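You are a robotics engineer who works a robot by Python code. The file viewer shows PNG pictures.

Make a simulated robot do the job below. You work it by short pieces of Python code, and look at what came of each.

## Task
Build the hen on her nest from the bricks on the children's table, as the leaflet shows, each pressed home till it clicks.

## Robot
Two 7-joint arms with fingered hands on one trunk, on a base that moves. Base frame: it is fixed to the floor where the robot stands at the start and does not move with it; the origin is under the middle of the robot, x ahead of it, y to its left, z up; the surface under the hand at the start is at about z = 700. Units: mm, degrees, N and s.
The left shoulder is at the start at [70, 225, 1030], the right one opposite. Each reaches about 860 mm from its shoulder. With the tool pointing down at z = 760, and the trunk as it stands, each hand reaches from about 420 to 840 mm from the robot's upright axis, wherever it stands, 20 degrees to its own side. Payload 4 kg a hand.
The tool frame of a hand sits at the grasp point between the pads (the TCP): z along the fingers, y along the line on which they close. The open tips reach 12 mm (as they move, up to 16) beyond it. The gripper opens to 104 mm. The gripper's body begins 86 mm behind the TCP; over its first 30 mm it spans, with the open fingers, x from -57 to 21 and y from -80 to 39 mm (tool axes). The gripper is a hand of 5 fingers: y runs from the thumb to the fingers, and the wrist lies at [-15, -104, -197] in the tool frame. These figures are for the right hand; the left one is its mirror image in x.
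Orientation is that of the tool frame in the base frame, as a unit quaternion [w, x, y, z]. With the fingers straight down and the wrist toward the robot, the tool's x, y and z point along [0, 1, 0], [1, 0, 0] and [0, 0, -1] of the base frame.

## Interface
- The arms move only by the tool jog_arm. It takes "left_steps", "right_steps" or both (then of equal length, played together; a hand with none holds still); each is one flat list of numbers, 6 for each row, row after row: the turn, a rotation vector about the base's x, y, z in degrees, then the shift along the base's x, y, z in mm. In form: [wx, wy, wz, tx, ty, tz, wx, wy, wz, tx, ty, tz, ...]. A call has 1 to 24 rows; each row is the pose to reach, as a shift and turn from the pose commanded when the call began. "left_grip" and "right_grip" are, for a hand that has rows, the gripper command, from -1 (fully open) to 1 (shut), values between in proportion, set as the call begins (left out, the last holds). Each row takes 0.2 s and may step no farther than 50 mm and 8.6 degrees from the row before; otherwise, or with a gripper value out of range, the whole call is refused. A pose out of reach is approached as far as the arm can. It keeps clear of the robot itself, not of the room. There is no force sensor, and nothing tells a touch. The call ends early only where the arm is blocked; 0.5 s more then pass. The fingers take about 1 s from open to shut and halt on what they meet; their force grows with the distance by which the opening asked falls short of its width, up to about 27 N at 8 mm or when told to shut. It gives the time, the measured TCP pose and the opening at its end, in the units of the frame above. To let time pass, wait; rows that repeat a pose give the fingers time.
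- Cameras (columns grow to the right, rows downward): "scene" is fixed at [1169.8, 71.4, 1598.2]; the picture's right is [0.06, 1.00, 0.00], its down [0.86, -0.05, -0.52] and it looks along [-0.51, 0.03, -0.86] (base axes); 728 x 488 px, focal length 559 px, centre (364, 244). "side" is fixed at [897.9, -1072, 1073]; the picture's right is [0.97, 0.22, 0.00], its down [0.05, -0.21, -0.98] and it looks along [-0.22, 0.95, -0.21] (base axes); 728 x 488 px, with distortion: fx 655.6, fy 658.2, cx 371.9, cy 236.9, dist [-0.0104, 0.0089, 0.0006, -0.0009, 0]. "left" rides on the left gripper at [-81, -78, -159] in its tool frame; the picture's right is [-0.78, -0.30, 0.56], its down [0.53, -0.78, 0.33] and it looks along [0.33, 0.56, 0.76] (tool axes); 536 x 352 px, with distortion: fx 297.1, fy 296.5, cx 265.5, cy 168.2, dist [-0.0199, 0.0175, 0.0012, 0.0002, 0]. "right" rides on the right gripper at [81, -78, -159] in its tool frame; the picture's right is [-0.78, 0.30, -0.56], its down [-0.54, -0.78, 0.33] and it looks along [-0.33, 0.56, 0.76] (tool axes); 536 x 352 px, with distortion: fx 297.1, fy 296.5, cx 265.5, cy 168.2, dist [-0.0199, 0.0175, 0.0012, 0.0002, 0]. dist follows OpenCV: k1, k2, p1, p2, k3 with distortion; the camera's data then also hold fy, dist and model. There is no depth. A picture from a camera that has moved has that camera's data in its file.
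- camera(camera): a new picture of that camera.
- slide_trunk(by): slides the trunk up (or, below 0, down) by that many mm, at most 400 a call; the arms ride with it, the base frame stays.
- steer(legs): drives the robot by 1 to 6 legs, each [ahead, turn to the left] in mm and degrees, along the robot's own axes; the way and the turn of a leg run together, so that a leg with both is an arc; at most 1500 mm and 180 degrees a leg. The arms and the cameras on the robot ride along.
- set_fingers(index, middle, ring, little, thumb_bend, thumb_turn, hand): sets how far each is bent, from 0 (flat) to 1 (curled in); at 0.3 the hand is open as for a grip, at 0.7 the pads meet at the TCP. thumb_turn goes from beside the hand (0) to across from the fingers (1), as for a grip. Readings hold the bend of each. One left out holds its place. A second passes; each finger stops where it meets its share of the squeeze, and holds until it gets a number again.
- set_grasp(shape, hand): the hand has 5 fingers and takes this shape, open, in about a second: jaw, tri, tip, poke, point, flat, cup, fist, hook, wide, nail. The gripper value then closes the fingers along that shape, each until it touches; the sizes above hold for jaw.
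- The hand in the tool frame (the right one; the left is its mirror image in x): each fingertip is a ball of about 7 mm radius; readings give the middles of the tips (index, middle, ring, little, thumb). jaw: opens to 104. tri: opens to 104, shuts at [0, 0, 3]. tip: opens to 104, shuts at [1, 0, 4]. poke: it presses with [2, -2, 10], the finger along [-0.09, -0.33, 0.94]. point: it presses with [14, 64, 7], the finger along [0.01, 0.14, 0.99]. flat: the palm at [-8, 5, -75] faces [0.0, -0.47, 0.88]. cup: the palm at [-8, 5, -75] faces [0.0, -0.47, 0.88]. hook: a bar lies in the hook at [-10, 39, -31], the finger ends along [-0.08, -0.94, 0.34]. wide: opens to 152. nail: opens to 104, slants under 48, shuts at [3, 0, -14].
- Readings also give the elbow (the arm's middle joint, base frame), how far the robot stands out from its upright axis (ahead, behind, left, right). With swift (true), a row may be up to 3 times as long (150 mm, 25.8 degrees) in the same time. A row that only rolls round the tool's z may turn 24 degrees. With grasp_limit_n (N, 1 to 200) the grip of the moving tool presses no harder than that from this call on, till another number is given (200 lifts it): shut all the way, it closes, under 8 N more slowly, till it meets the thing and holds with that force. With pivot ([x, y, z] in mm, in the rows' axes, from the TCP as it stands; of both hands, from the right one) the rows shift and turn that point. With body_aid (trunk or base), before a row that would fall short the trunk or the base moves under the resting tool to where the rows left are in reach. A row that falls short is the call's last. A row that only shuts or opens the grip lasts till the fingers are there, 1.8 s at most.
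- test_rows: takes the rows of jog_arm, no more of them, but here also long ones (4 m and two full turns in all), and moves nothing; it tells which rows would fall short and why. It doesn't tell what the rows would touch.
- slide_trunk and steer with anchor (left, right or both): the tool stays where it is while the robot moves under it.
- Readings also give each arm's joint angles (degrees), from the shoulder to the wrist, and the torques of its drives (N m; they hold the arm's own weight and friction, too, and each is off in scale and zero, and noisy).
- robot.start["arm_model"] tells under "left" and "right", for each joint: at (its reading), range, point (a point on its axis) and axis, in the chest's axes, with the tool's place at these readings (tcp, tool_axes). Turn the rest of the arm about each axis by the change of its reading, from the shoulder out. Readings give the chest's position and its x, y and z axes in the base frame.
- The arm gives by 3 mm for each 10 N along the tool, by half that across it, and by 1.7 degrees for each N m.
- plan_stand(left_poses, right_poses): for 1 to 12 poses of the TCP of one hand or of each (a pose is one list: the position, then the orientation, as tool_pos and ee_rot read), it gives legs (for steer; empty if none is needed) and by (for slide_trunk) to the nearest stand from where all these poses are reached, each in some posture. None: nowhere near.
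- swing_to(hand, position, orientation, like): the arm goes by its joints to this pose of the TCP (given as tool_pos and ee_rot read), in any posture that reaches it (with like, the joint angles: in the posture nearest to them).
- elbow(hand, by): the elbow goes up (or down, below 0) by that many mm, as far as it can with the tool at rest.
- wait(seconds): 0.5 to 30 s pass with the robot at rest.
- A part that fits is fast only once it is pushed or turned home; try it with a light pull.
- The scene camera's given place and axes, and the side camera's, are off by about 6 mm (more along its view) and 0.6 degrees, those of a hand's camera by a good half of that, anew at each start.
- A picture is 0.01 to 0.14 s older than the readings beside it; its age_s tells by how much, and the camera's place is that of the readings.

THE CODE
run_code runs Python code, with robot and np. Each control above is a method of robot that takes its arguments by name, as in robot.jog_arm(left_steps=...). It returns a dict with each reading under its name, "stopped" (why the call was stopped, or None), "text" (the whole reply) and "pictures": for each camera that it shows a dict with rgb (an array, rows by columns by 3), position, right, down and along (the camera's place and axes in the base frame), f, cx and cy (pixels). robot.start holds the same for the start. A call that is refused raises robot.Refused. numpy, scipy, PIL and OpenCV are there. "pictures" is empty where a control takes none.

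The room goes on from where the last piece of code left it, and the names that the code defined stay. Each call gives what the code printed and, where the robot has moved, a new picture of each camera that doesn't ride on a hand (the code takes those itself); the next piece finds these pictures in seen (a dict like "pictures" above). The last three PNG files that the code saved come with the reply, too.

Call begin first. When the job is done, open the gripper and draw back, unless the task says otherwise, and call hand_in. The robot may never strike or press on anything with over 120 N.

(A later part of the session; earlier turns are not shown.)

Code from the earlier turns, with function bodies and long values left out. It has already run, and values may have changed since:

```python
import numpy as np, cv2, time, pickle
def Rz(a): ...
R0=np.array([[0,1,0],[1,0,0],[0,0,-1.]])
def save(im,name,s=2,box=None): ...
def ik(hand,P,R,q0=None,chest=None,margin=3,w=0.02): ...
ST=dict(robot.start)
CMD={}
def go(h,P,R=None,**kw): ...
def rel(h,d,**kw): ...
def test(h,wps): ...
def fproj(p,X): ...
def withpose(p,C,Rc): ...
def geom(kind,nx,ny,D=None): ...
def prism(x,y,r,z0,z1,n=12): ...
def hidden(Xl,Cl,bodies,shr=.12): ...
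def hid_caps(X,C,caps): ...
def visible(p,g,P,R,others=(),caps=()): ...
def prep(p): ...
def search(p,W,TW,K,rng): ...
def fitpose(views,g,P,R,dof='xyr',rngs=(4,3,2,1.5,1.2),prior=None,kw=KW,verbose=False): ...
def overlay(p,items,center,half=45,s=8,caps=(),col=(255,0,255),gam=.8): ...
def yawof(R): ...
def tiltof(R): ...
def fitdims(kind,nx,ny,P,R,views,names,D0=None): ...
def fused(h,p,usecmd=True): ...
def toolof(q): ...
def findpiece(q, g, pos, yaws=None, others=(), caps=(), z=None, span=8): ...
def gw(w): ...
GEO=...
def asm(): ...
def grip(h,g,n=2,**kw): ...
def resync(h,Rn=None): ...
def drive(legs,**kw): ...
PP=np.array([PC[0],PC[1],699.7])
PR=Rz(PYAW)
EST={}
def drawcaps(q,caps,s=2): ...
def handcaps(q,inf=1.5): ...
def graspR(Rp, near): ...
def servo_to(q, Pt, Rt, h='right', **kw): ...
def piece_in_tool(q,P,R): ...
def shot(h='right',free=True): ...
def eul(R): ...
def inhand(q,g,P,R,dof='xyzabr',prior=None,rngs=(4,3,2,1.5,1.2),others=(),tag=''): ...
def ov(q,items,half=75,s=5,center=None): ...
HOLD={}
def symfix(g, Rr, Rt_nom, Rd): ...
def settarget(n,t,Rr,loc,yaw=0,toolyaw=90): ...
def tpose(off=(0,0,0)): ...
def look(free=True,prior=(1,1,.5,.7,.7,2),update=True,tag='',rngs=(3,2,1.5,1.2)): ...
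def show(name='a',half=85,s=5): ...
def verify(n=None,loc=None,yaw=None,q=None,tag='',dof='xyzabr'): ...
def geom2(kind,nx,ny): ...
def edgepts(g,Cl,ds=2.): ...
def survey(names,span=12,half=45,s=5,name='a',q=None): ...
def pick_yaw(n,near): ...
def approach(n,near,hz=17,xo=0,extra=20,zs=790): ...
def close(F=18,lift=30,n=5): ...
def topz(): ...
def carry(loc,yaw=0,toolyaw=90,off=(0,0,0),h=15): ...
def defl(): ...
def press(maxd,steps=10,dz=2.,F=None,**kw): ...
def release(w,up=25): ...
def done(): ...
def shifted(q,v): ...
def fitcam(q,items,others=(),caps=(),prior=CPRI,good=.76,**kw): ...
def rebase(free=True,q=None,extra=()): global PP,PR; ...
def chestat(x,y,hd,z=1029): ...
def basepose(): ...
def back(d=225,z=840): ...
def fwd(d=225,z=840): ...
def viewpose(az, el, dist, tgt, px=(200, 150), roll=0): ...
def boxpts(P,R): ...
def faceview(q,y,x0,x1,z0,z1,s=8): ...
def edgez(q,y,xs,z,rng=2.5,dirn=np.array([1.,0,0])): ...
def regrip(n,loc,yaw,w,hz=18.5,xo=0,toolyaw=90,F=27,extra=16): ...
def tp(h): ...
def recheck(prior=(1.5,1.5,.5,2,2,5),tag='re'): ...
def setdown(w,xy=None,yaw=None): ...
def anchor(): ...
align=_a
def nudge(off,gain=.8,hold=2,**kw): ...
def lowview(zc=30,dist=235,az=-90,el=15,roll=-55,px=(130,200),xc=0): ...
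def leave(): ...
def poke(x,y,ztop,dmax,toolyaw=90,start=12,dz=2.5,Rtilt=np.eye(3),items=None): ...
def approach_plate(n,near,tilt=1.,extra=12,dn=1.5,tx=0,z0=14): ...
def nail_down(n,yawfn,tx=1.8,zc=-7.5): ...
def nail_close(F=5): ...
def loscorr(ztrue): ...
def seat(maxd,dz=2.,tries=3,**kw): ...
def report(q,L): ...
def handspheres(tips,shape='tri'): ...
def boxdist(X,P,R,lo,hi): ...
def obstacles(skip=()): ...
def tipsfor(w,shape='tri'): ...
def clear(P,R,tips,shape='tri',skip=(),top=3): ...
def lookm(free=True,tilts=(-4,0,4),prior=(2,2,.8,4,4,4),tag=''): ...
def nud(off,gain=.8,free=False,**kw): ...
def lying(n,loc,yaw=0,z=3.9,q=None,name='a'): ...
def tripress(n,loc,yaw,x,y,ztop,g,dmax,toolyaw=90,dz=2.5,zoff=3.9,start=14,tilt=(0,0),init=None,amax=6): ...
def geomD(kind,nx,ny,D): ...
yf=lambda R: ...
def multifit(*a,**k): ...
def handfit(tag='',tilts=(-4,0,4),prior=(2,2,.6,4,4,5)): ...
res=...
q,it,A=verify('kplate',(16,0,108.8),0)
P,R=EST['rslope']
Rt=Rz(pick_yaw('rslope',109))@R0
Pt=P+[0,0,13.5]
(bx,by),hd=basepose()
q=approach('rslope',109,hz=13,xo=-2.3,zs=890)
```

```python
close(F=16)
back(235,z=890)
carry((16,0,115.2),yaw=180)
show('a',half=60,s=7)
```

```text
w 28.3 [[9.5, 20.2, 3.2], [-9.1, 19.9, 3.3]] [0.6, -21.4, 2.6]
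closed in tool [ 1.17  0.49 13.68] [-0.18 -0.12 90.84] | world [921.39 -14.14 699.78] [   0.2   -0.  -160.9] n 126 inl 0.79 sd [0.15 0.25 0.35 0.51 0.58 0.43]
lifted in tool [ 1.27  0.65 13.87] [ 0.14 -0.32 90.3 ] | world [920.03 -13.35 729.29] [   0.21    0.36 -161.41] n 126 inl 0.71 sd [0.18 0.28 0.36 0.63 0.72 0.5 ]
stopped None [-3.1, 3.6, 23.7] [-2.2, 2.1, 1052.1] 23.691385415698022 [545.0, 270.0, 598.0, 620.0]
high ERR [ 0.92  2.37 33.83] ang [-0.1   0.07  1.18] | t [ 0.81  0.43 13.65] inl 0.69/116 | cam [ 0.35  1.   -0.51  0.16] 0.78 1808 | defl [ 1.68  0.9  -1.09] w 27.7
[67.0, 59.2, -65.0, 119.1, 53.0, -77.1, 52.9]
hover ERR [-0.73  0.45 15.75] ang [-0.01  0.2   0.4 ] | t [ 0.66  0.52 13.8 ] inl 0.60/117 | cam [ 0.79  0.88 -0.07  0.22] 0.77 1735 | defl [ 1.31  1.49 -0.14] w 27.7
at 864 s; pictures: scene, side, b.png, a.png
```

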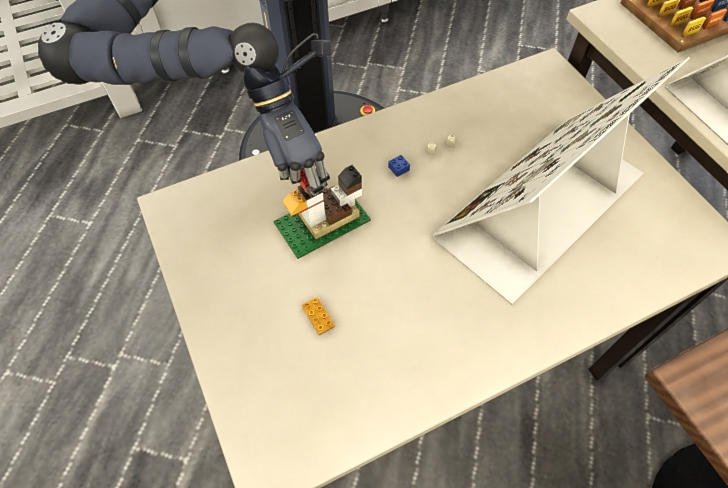

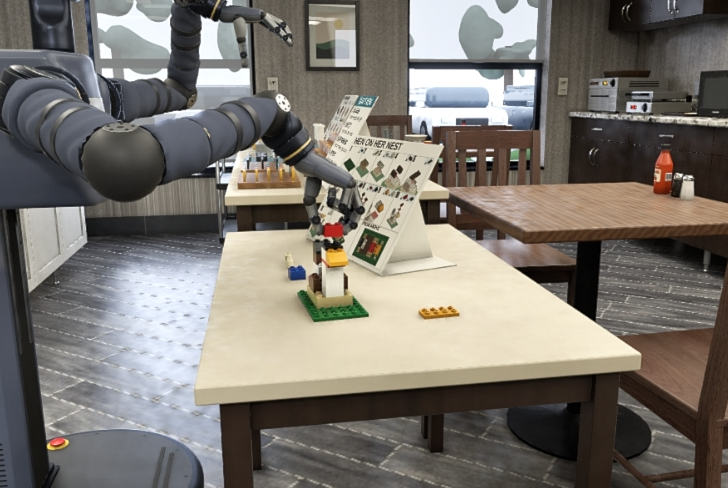

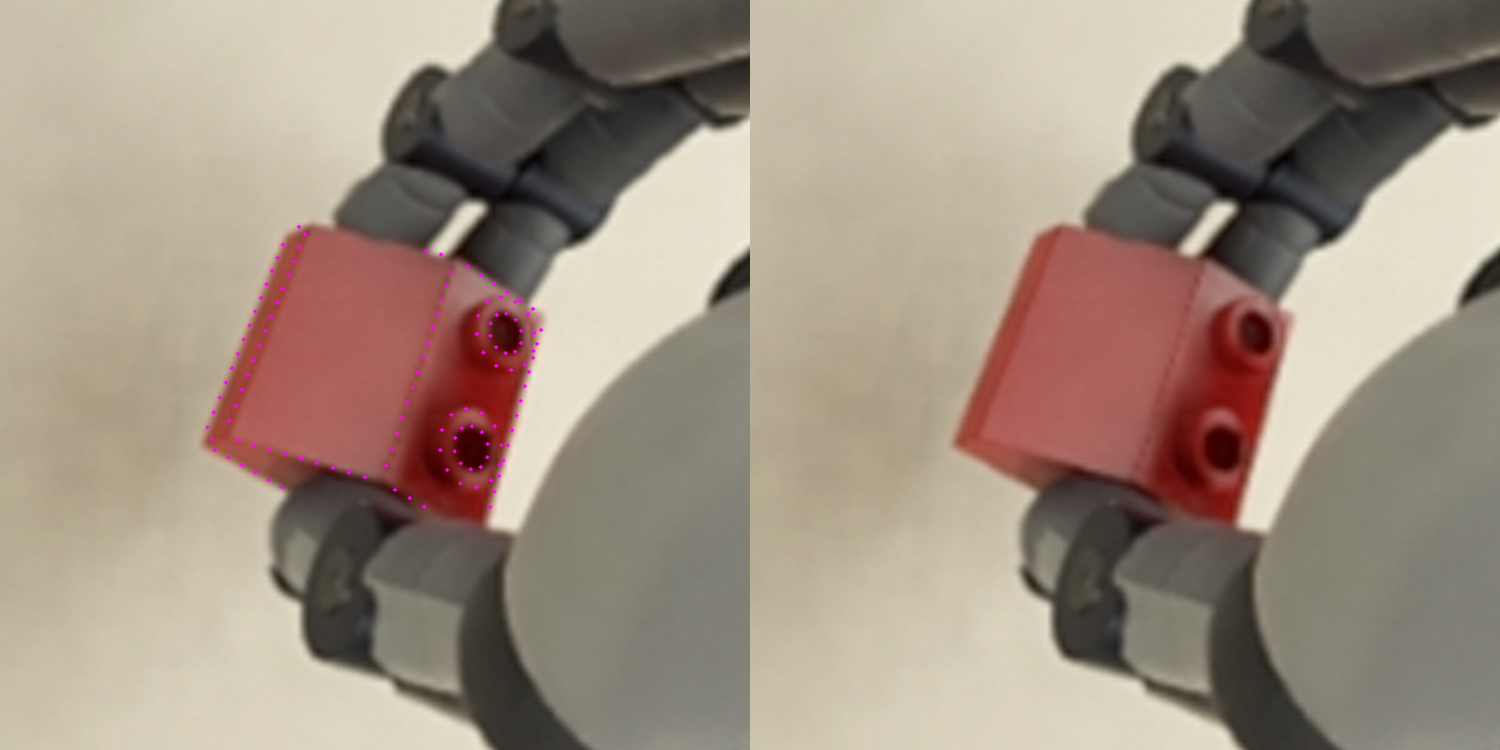

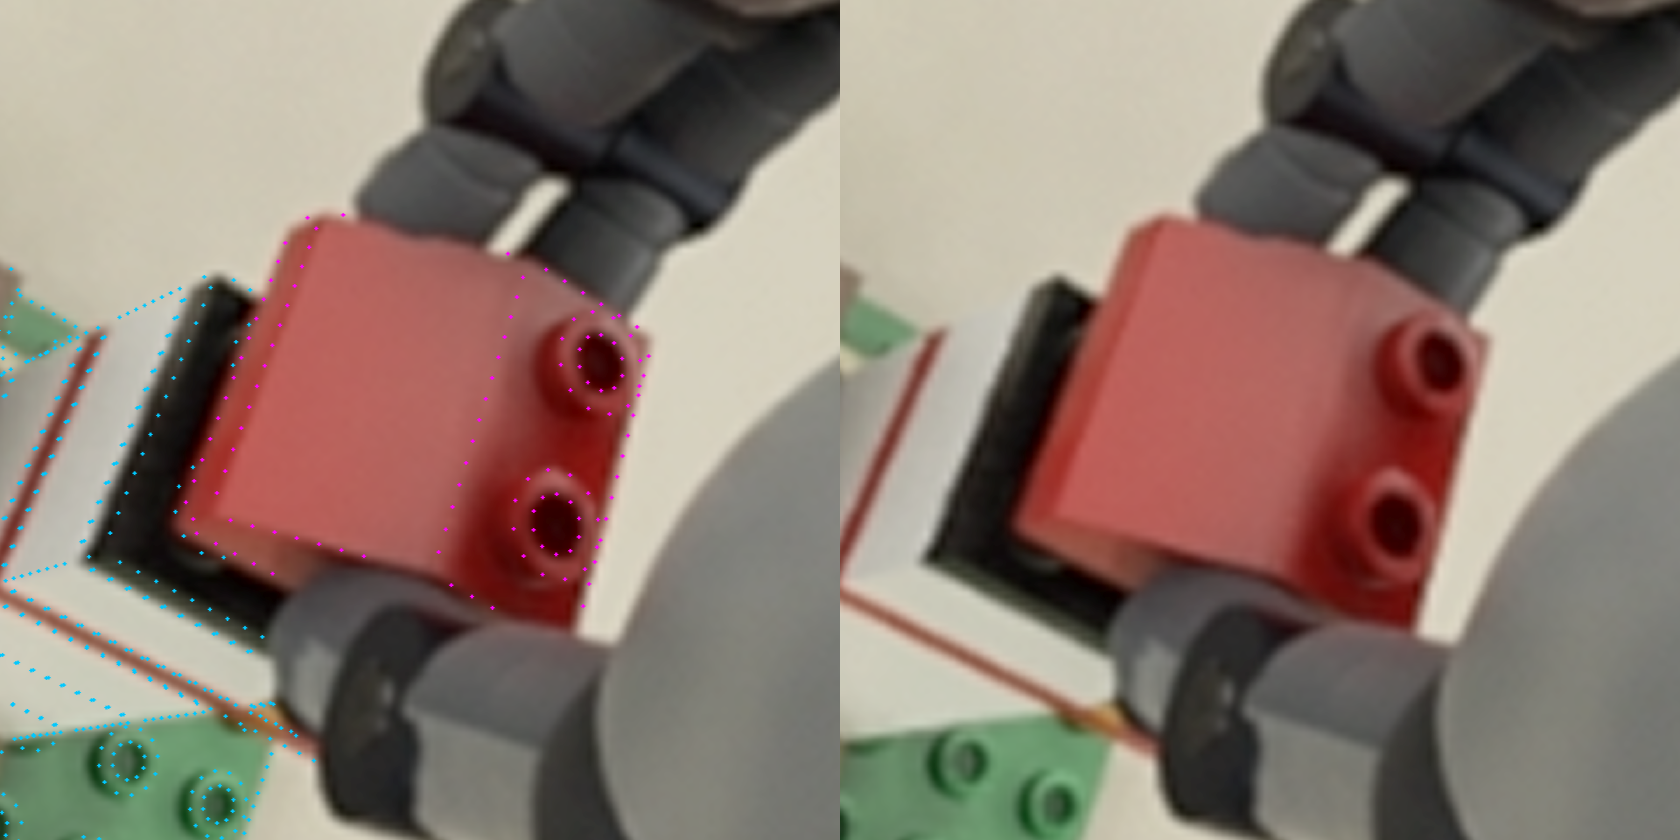

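```python
align([0,0,5.8],n=5)
ok=seat(11); print(ok)
show('b',half=60,s=7)
if ok: release(50)
```

```text
al ERR [ 0.07 -0.89  5.33] ang [-0.12  0.04 -0.47] | t [ 0.33  0.54 13.84] inl 0.61/122 | cam [-0.12  0.64  0.14  0.18] 0.76 1687 | defl [ 0.23  1.03 -0.32] w 27.7
al ERR [-0.7  -0.12  5.83] ang [-0.14 -0.05 -0.  ] | t [ 0.28  0.54 13.86] inl 0.57/117 | cam [-0.17  0.48 -0.25  0.14] 0.76 1687 | defl [-0.2   1.23 -0.26] w 27.7
al ERR [0.97 0.44 6.77] ang [-0.05 -0.07 -0.  ] | t [ 0.28  0.55 13.84] inl 0.64/108 | cam [-0.13  0.32 -0.02  0.2 ] 0.75 1707 | defl [0.39 0.51 0.44] w 27.7
al ERR [ 0.16 -0.46  5.22] ang [-0.13 -0.05 -0.04] | t [ 0.29  0.54 13.88] inl 0.60/118 | cam [-0.02  0.59 -0.42  0.16] 0.76 1703 | defl [ 0.05  0.31 -0.22] w 27.7
al ERR [ 0.09 -0.61  5.23] ang [-0.03 -0.02 -0.02] | t [ 0.31  0.49 13.83] inl 0.60/113 | cam [-0.18  0.53 -0.61  0.15] 0.77 1693 | defl [-0.3   0.17 -0.76] w 27.8
pr ERR [ 0.02 -0.81  3.99] ang [-0.01  0.05  0.23] | t [ 0.41  0.24 13.9 ] inl 0.60/115 | cam [ 0.54  0.77 -0.04  0.15] 0.77 1683 | defl [-0.24  0.16  0.08] w 27.8
pr ERR [-0.21 -1.24  2.93] ang [ 0.21  0.08 -0.32] | t [ 0.12  0.19 13.84] inl 0.67/104 | cam [ 0.47  0.17 -0.79  0.13] 0.75 1681 | defl [-0.84  0.4   0.96] w 27.8
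pr ERR [-0.16 -1.22  2.85] ang [ 0.23  0.09 -0.15] | t [ 0.06  0.12 13.79] inl 0.70/102 | cam [ 0.54  0.16 -0.69  0.17] 0.76 1668 | defl [-0.77  0.46  2.82] w 28.2
pr ERR [-0.15 -1.04  2.59] ang [ 0.42  0.12 -0.09] | t [-0.12  0.15 13.75] inl 0.69/100 | cam [ 0.8  -0.15 -0.6   0.19] 0.75 1678 | defl [-0.78  0.64  4.53] w 28.3
pr ERR [-0.01 -0.86  2.25] ang [0.59 0.13 0.13] | t [-0.2   0.19 13.7 ] inl 0.69/102 | cam [ 0.21  0.29 -0.53  0.22] 0.76 1673 | defl [-0.65  0.65  6.13] w 28.6
pr ERR [ 0.14 -0.71  2.11] ang [0.91 0.14 0.27] | t [-0.43  0.26 13.61] inl 0.71/112 | cam [ 0.17  0.51 -0.52  0.23] 0.76 1663 | defl [-0.65  0.74  7.9 ] w 28.6
pr ERR [ 0.24 -0.55  1.79] ang [0.89 0.11 0.56] | t [-0.49  0.24 13.54] inl 0.74/112 | cam [ 0.04 -0.26  0.43  0.22] 0.76 1665 | defl [-0.47  0.79  9.51] w 28.9
pr ERR [ 0.45 -0.21  1.39] ang [0.96 0.21 0.51] | t [-0.6   0.32 13.5 ] inl 0.68/107 | cam [-0.26 -0.25  0.04  0.22] 0.75 1679 | defl [-0.2   0.81 11.08] w 29.0
False
at 871 s; pictures: scene, side, b.png
```

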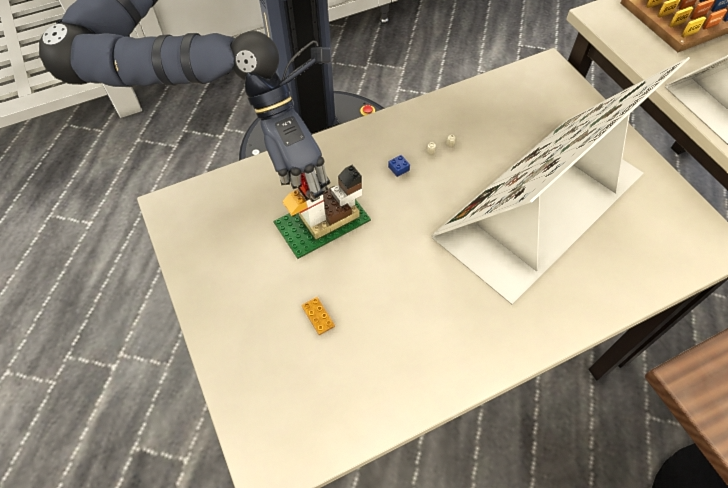

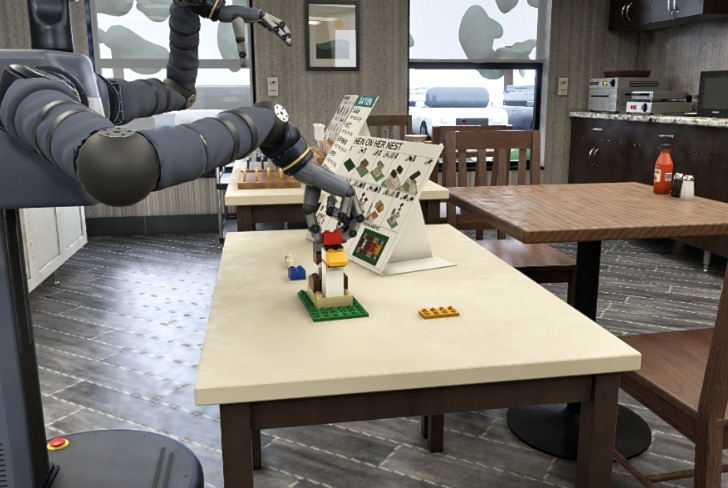

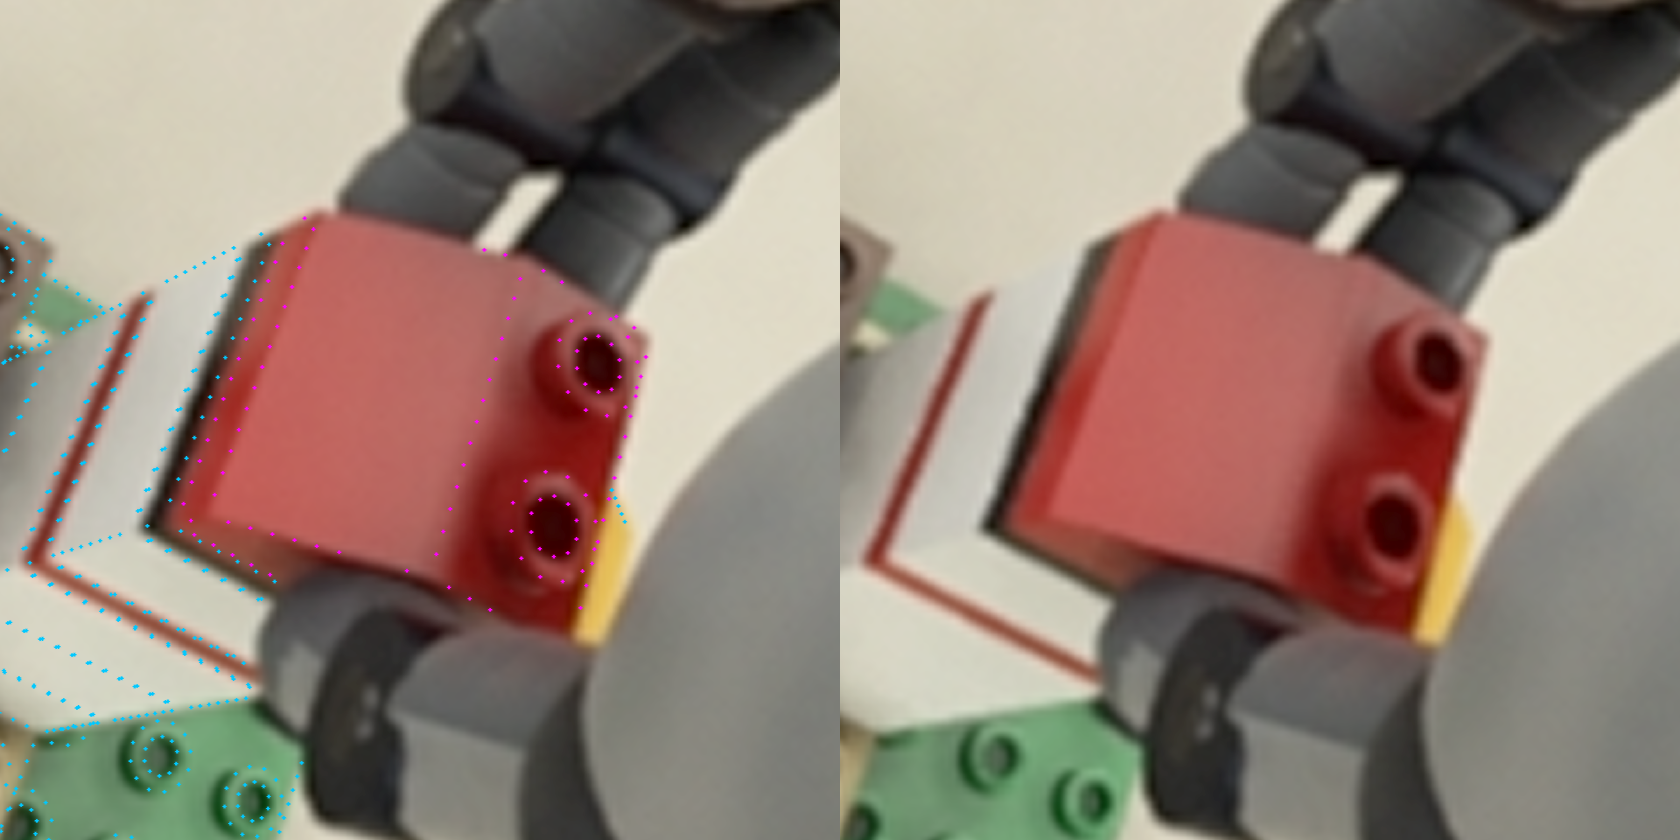

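```python
rel('right',[0,0,defl()+1.2],quiet=True,step=4,hold=1); look(tag='up')
for k in range(5):
    nudge([.35,.5,4.6],gain=.6)
    if np.abs(HOLD['e'][:2]-[.35,.5]).max()<.35: break
show('b',half=60,s=7)
```

```text
up ERR [0.23 0.08 2.71] ang [0.15 0.1  0.06] | t [ 0.28  0.47 13.96] inl 0.63/113 | cam [0.45 0.29 0.33 0.14] 0.76 1681 | defl [0.39 0.36 0.49] w 27.9
nu ERR [0.15 0.11 4.17] ang [-0.11  0.17 -0.07] | t [ 0.43  0.55 13.85] inl 0.60/112 | cam [ 0.07  0.26 -1.14  0.14] 0.78 1679 | defl [ 0.13  0.21 -0.05] w 27.7
nu ERR [0.25 0.14 4.36] ang [-0.05  0.22 -0.05] | t [ 0.45  0.57 13.84] inl 0.59/112 | cam [ 0.03  0.23 -1.02  0.12] 0.77 1700 | defl [-0.07  0.11 -0.29] w 27.7
nu ERR [0.45 0.04 4.37] ang [ 0.04  0.15 -0.51] | t [ 0.26  0.45 13.7 ] inl 0.60/108 | cam [ 0.05  0.23 -1.05  0.13] 0.77 1702 | defl [-0.27  0.05 -0.66] w 26.8
nu ERR [ 0.45 -0.05  4.29] ang [ 0.12  0.1  -0.79] | t [ 0.23  0.39 13.81] inl 0.63/107 | cam [ 0.01  0.23 -1.02  0.14] 0.76 1690 | defl [-0.51 -0.13 -0.86] w 26.8
nu ERR [0.5  0.04 5.23] ang [ 0.06  0.16 -0.76] | t [ 0.23  0.38 13.73] inl 0.60/104 | cam [-0.58 -0.3  -0.76  0.1 ] 0.76 1714 | defl [-0.66 -0.34 -0.3 ] w 26.9
at 876 s; pictures: scene, side, b.png
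```

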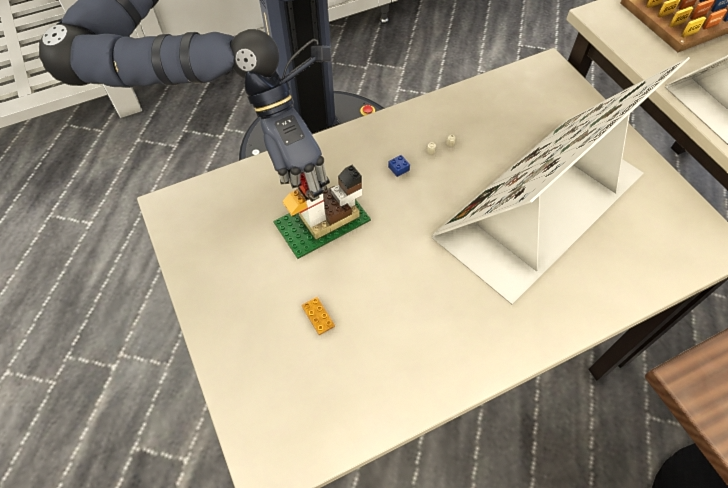

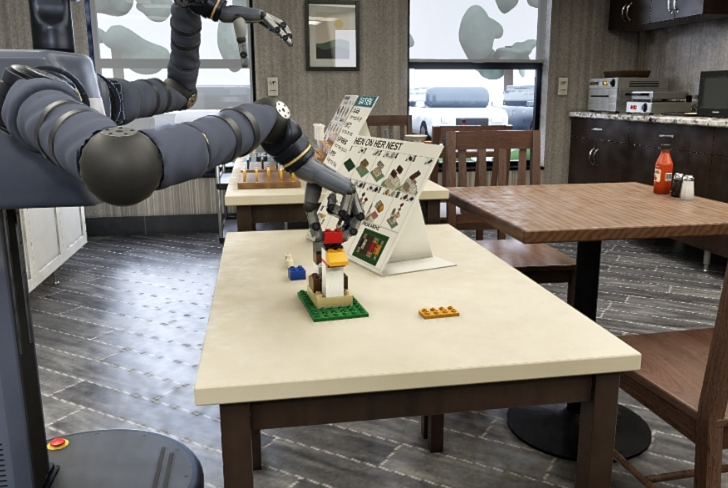

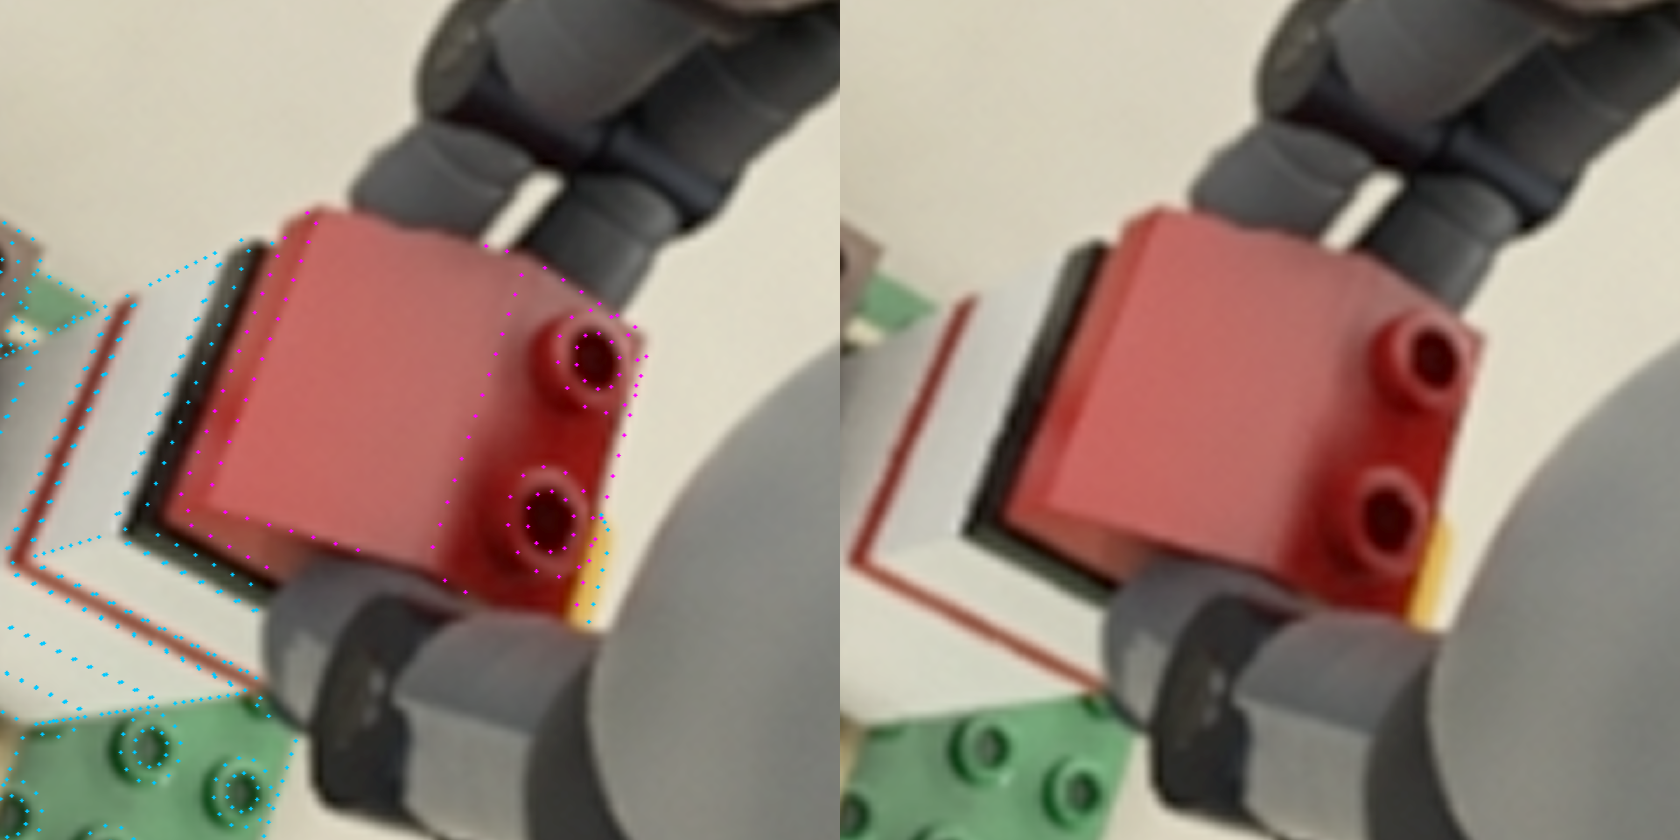

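```python
rel('right',PR@[0,.35,-1.6],quiet=True,hold=1); look(free=False,tag='dn')
rel('right',[0,0,-1.3],quiet=True,hold=1); look(free=False,tag='dn')
e=HOLD['e']
if abs(e[0]-.3)<.7 and abs(e[1]-.35)<.7:
    ok=seat(11); print(ok)
    show('b',half=60,s=7)
    if ok: release(50)
```

```text
dn ERR [1.25 1.18 3.96] ang [-0.01  0.14 -0.27] | t [-0.01  0.45 13.85] inl 0.69/106 | cam [-0.29  0.83  0.59  0.18] 0.76 1717 | defl [ 0.22 -0.43  0.15] w 26.9
dn ERR [1.38 0.9  2.8 ] ang [ 0.09  0.16 -0.17] | t [-0.09  0.42 13.79] inl 0.64/108 | cam [-0.81  0.29 -0.47  0.  ] 0.77 1700 | defl [ 0.04 -0.6   0.23] w 26.9
at 877 s; pictures: scene, side
```

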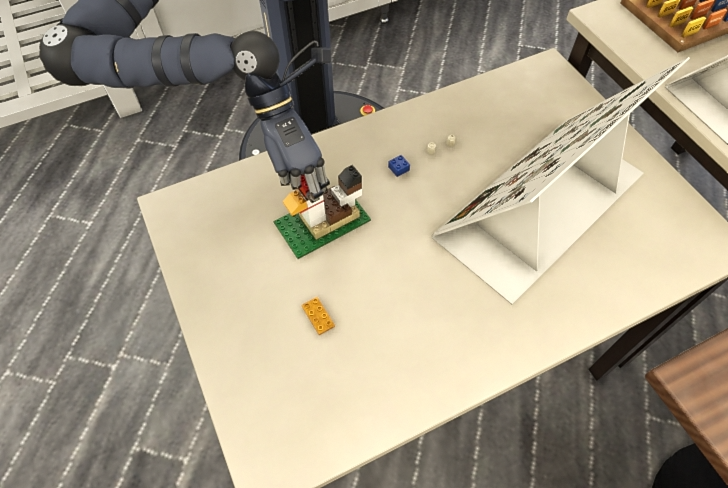

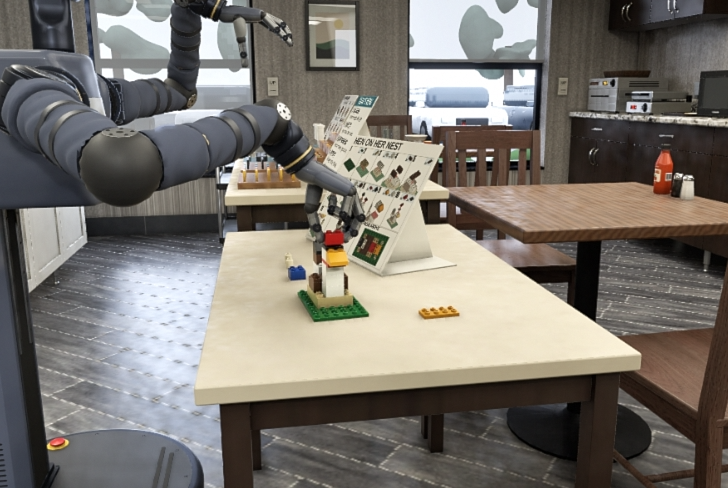

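```python
for k in range(4):
    lc=loscorr(4.1); print(lc)
    if np.abs(lc[:2]).max()<.45: break
    rel('right',PR@[-.7*lc[0],-.7*lc[1],0],quiet=True,hold=2); look(free=False,tag='nu')
if np.abs(loscorr(4.1)[:2]).max()<.7:
    ok=seat(11); print(ok)
    show('b',half=60,s=7)
    if ok: release(50)
```

```text
[0.72 0.33 4.1 ]
nu ERR [1.25 0.89 2.62] ang [0.04 0.05 0.07] | t [-0.2   0.49 13.86] inl 0.65/109 | cam [ 0.35 -0.83  0.17  0.14] 0.75 1691 | defl [ 0.29 -0.74  0.11] w 26.9
[0.5  0.24 4.1 ]
nu ERR [1.27 0.91 2.64] ang [0.02 0.12 0.17] | t [-0.2   0.5  13.89] inl 0.68/106 | cam [ 0.43 -1.02  0.27  0.09] 0.76 1672 | defl [ 0.62 -0.98  0.17] w 26.9
[0.53 0.27 4.1 ]
nu ERR [1.28 0.92 2.56] ang [0.01 0.12 0.1 ] | t [-0.19  0.49 13.9 ] inl 0.61/109 | cam [ 0.46 -1.03  0.19  0.08] 0.76 1684 | defl [ 0.99 -1.21  0.09] w 26.9
[0.5  0.24 4.1 ]
nu ERR [0.77 0.81 2.67] ang [0.01 0.   0.8 ] | t [ 0.47  0.2  13.99] inl 0.60/111 | cam [ 0.82 -1.48  0.14  0.06] 0.76 1695 | defl [ 1.53 -1.5   0.29] w 25.9
pr ERR [0.97 0.88 2.31] ang [0.13 0.12 0.63] | t [ 0.33  0.17 13.84] inl 0.59/110 | cam [ 0.84 -1.73  0.    0.19] 0.76 1677 | defl [ 1.64 -1.52  1.79] w 25.9
pr ERR [1.17 0.95 2.15] ang [0.14 0.09 0.45] | t [ 0.12  0.12 13.75] inl 0.59/104 | cam [ 1.63 -2.06  0.41  0.13] 0.76 1663 | defl [ 1.73 -1.45  3.55] w 25.9
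pr ERR [1.22 1.01 1.56] ang [0.33 0.02 0.74] | t [-0.02  0.09 13.79] inl 0.64/104 | cam [ 1.78 -1.47  0.29  0.16] 0.77 1667 | defl [ 1.73 -1.35  4.98] w 26.2
pr ERR [0.73 1.23 0.82] ang [ 0.53 -0.19  1.28] | t [-0.01 -0.09 13.59] inl 0.68/110 | cam [ 1.29 -1.15 -0.14  0.14] 0.76 1657 | defl [ 1.85 -0.73  6.05] w 26.3
pr ERR [ 1.32  1.28 -1.42] ang [ 0.5  -0.02  0.81] | t [-0.42 -0.1  13.67] inl 0.81/99 | cam [ 1.74 -0.45  0.3   0.12] 0.77 1663 | defl [ 1.99 -0.86  5.89] w 26.4
pr ERR [ 1.44  1.25 -1.69] ang [0.44 0.08 0.95] | t [-0.58  0.06 13.64] inl 0.83/94 | cam [ 1.83 -0.5   0.31  0.11] 0.77 1654 | defl [ 1.81 -0.92  7.59] w 26.3
pr ERR [ 1.8   1.48 -2.17] ang [0.68 0.29 0.69] | t [-1.06  0.53 13.39] inl 0.70/82 | cam [ 1.   -1.64 -0.85  0.13] 0.76 1666 | defl [ 1.51 -0.94  8.85] w 28.6
pr ERR [ 2.04  1.79 -2.76] ang [0.77 0.2  0.78] | t [-1.3   0.58 13.47] inl 0.77/84 | cam [ 1.15 -1.54 -0.96  0.16] 0.76 1662 | defl [ 1.72 -0.82 10.34] w 29.2
pr ERR [ 2.3   2.09 -3.3 ] ang [1.04 0.21 1.02] | t [-1.54  0.67 13.32] inl 0.80/86 | cam [ 1.2  -1.02 -0.41  0.11] 0.78 1670 | defl [ 1.9  -0.74 11.65] w 29.3
True
 rslope 6dof [ 1.73  1.5  -3.02] [0.47 0.85 0.34] inl 0.91 | z only 0.10 inl 0.76 | cam [ 1.77 -0.82 -0.11  0.06] 0.79
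at 887 s; pictures: scene, side, b.png, a.png
```

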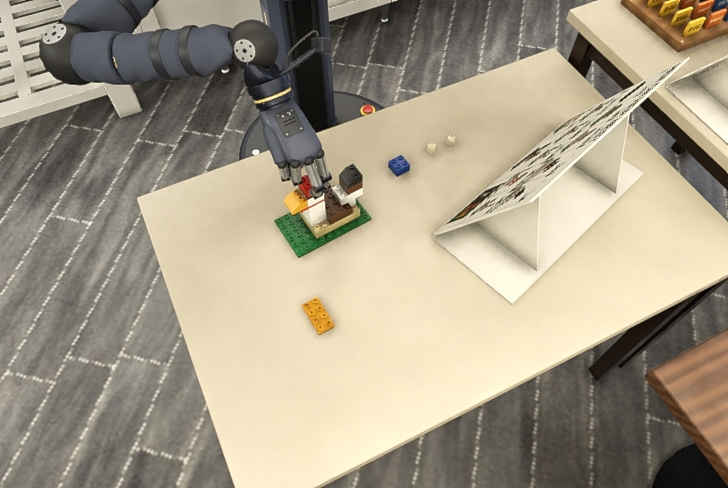

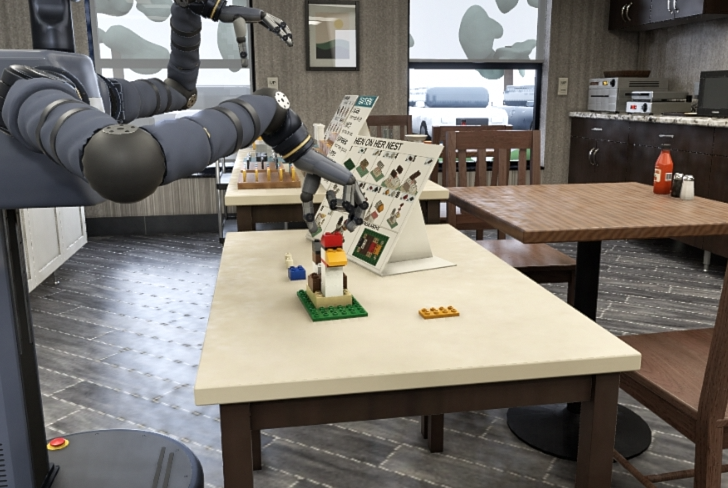

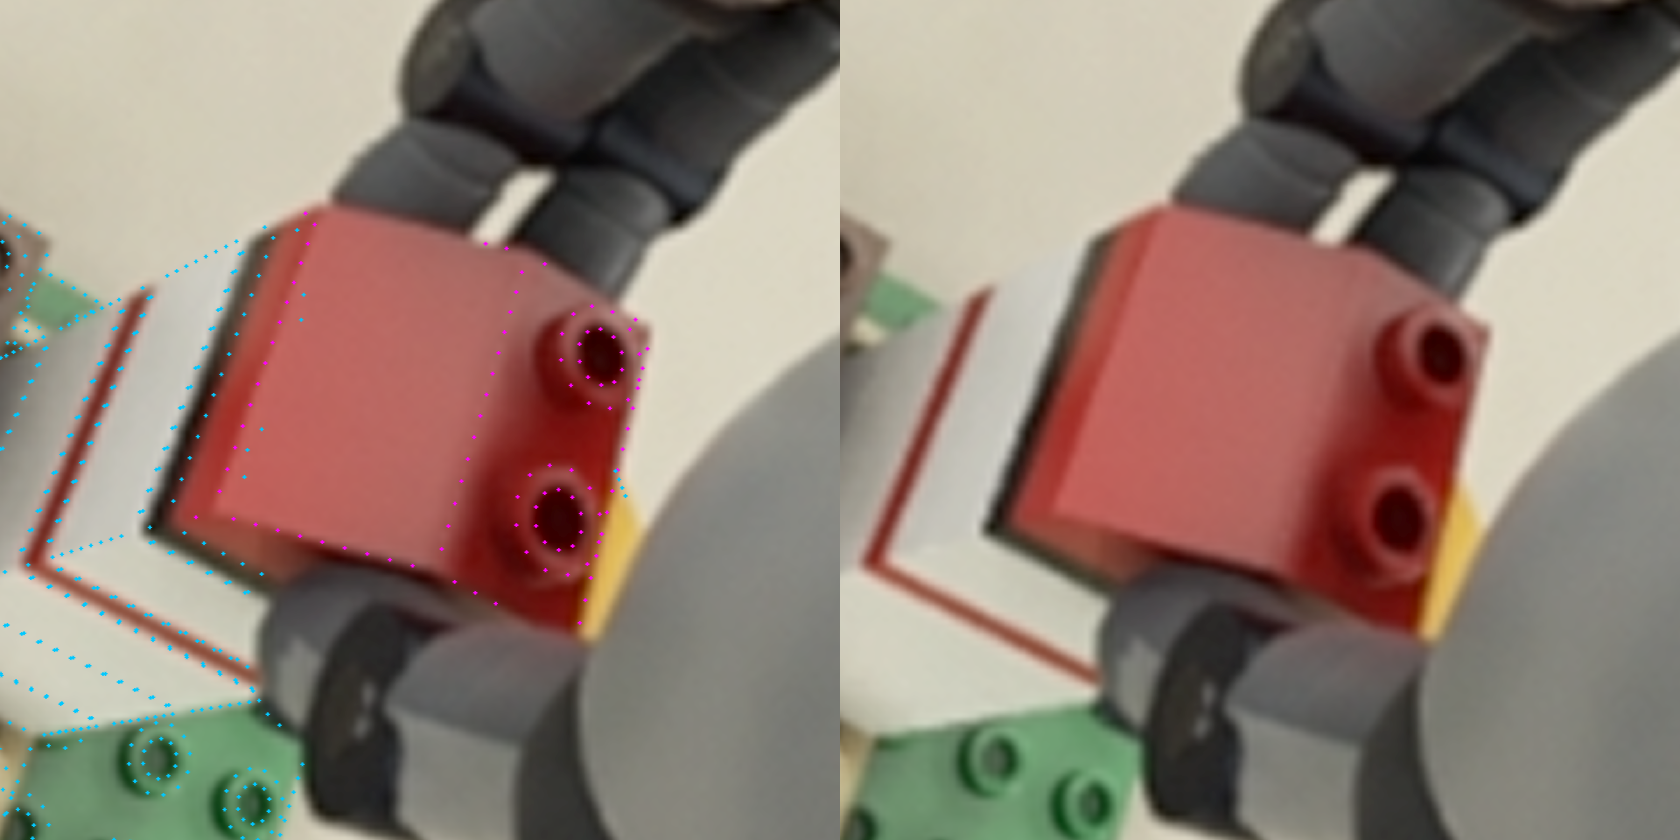

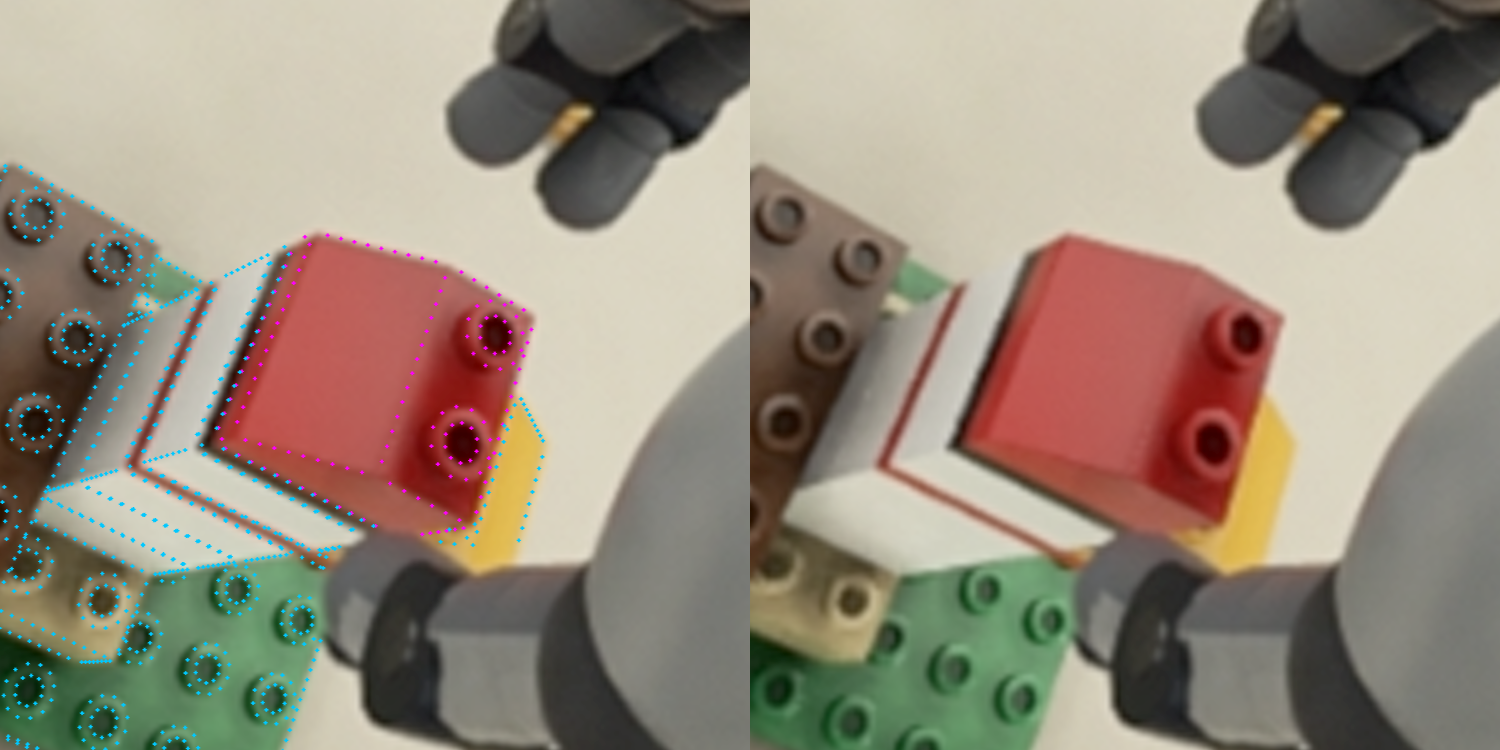

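```python
done(); rebase()
Pv,Rv=viewpose(-90,12,255,[5,0,90],(130,190),-55)
print(Pv,clear(Pv,Rv,tipsfor(5),top=4), topz())
c=CMD['right'][0]; go('right',[c[0],c[1],890],quiet=True); grip('right',.95,n=4)
q=lowview(zc=90,xc=5,dist=255,el=12,px=(130,190))
im=faceview(q,-16,-95,80,35,150,s=8); save(im,'c',1)
report(q,[('oslope bot2',-15.85,50,62,89.6),('kplate bot',-15.85,2,30,108.8),('kplate top',-15.85,2,30,115.2),('rslope top',-15.85,18,30,134.4),('wD bot',-15.85,2,30,89.6),('rplate bot',-15.85,2,30,83.2),('kslope bot',-15.85,-78,-50,83.2),('b22 bot',-15.85,-78,-50,64)])
```

```text
plate [567.54  18.62 699.2 ] -60.55 0.79 [ 1.73 -0.71 -0.14  0.14 -0.12  0.05]
[543.6  -76.91 854.54] [(50.7, 'rslope', 'f0'), (56.5, 'oslope', 'f0'), (59.7, 'kplate', 'f0'), (63.7, 'wD', 'f0')] 837.9
{'n': 2000, 'inl': 0.74, 'd': array([-1.02,  0.11, -0.77,  0.18, -0.27,  0.13]), 'sd': array([0.22, 0.15, 0.11, 0.04, 0.05, 0.05])}
oslope bot2 med 0.97 [0.9 1.  1.  1.  1.  1.  1.1 1.1 1.  0.9 1. ] 62
kplate bot med 1.03 [1.  1.  0.9 1.1 0.8 1.2 1.1 0.9 1.2 0.9 1.2] 118
kplate top med -0.05 [-0.1  0.1 -0.2 -0.  -0.2 -0.1  0.  -0.3 -0.   0.1 -0.1] 42
rslope top med 0.21 [ 0.1  0.1  0.  -0.  -0.   0.4  0.6  0.6  0.2  0.2  0.2] 26
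wD bot med -0.01 [-0.  -0.1 -0.  -0.1 -0.1 -0.1  0.1  0.   0.1  0.1  0. ] 87
rplate bot med 1.10 [1.1 1.1 1.  1.1 1.1 1.1 1.1 1.1 1.1 1.1 1.2] 89
kslope bot med 0.56 [0.4 0.4 0.3 0.2 0.7 0.6 0.8 0.8 0.4 0.7 1.1] 26
b22 bot med 0.56 [0.4 0.5 0.5 0.6 0.4 0.4 0.8 0.7 0.8 0.7 0.9] 99
at 893 s; pictures: scene, side, c.png
```

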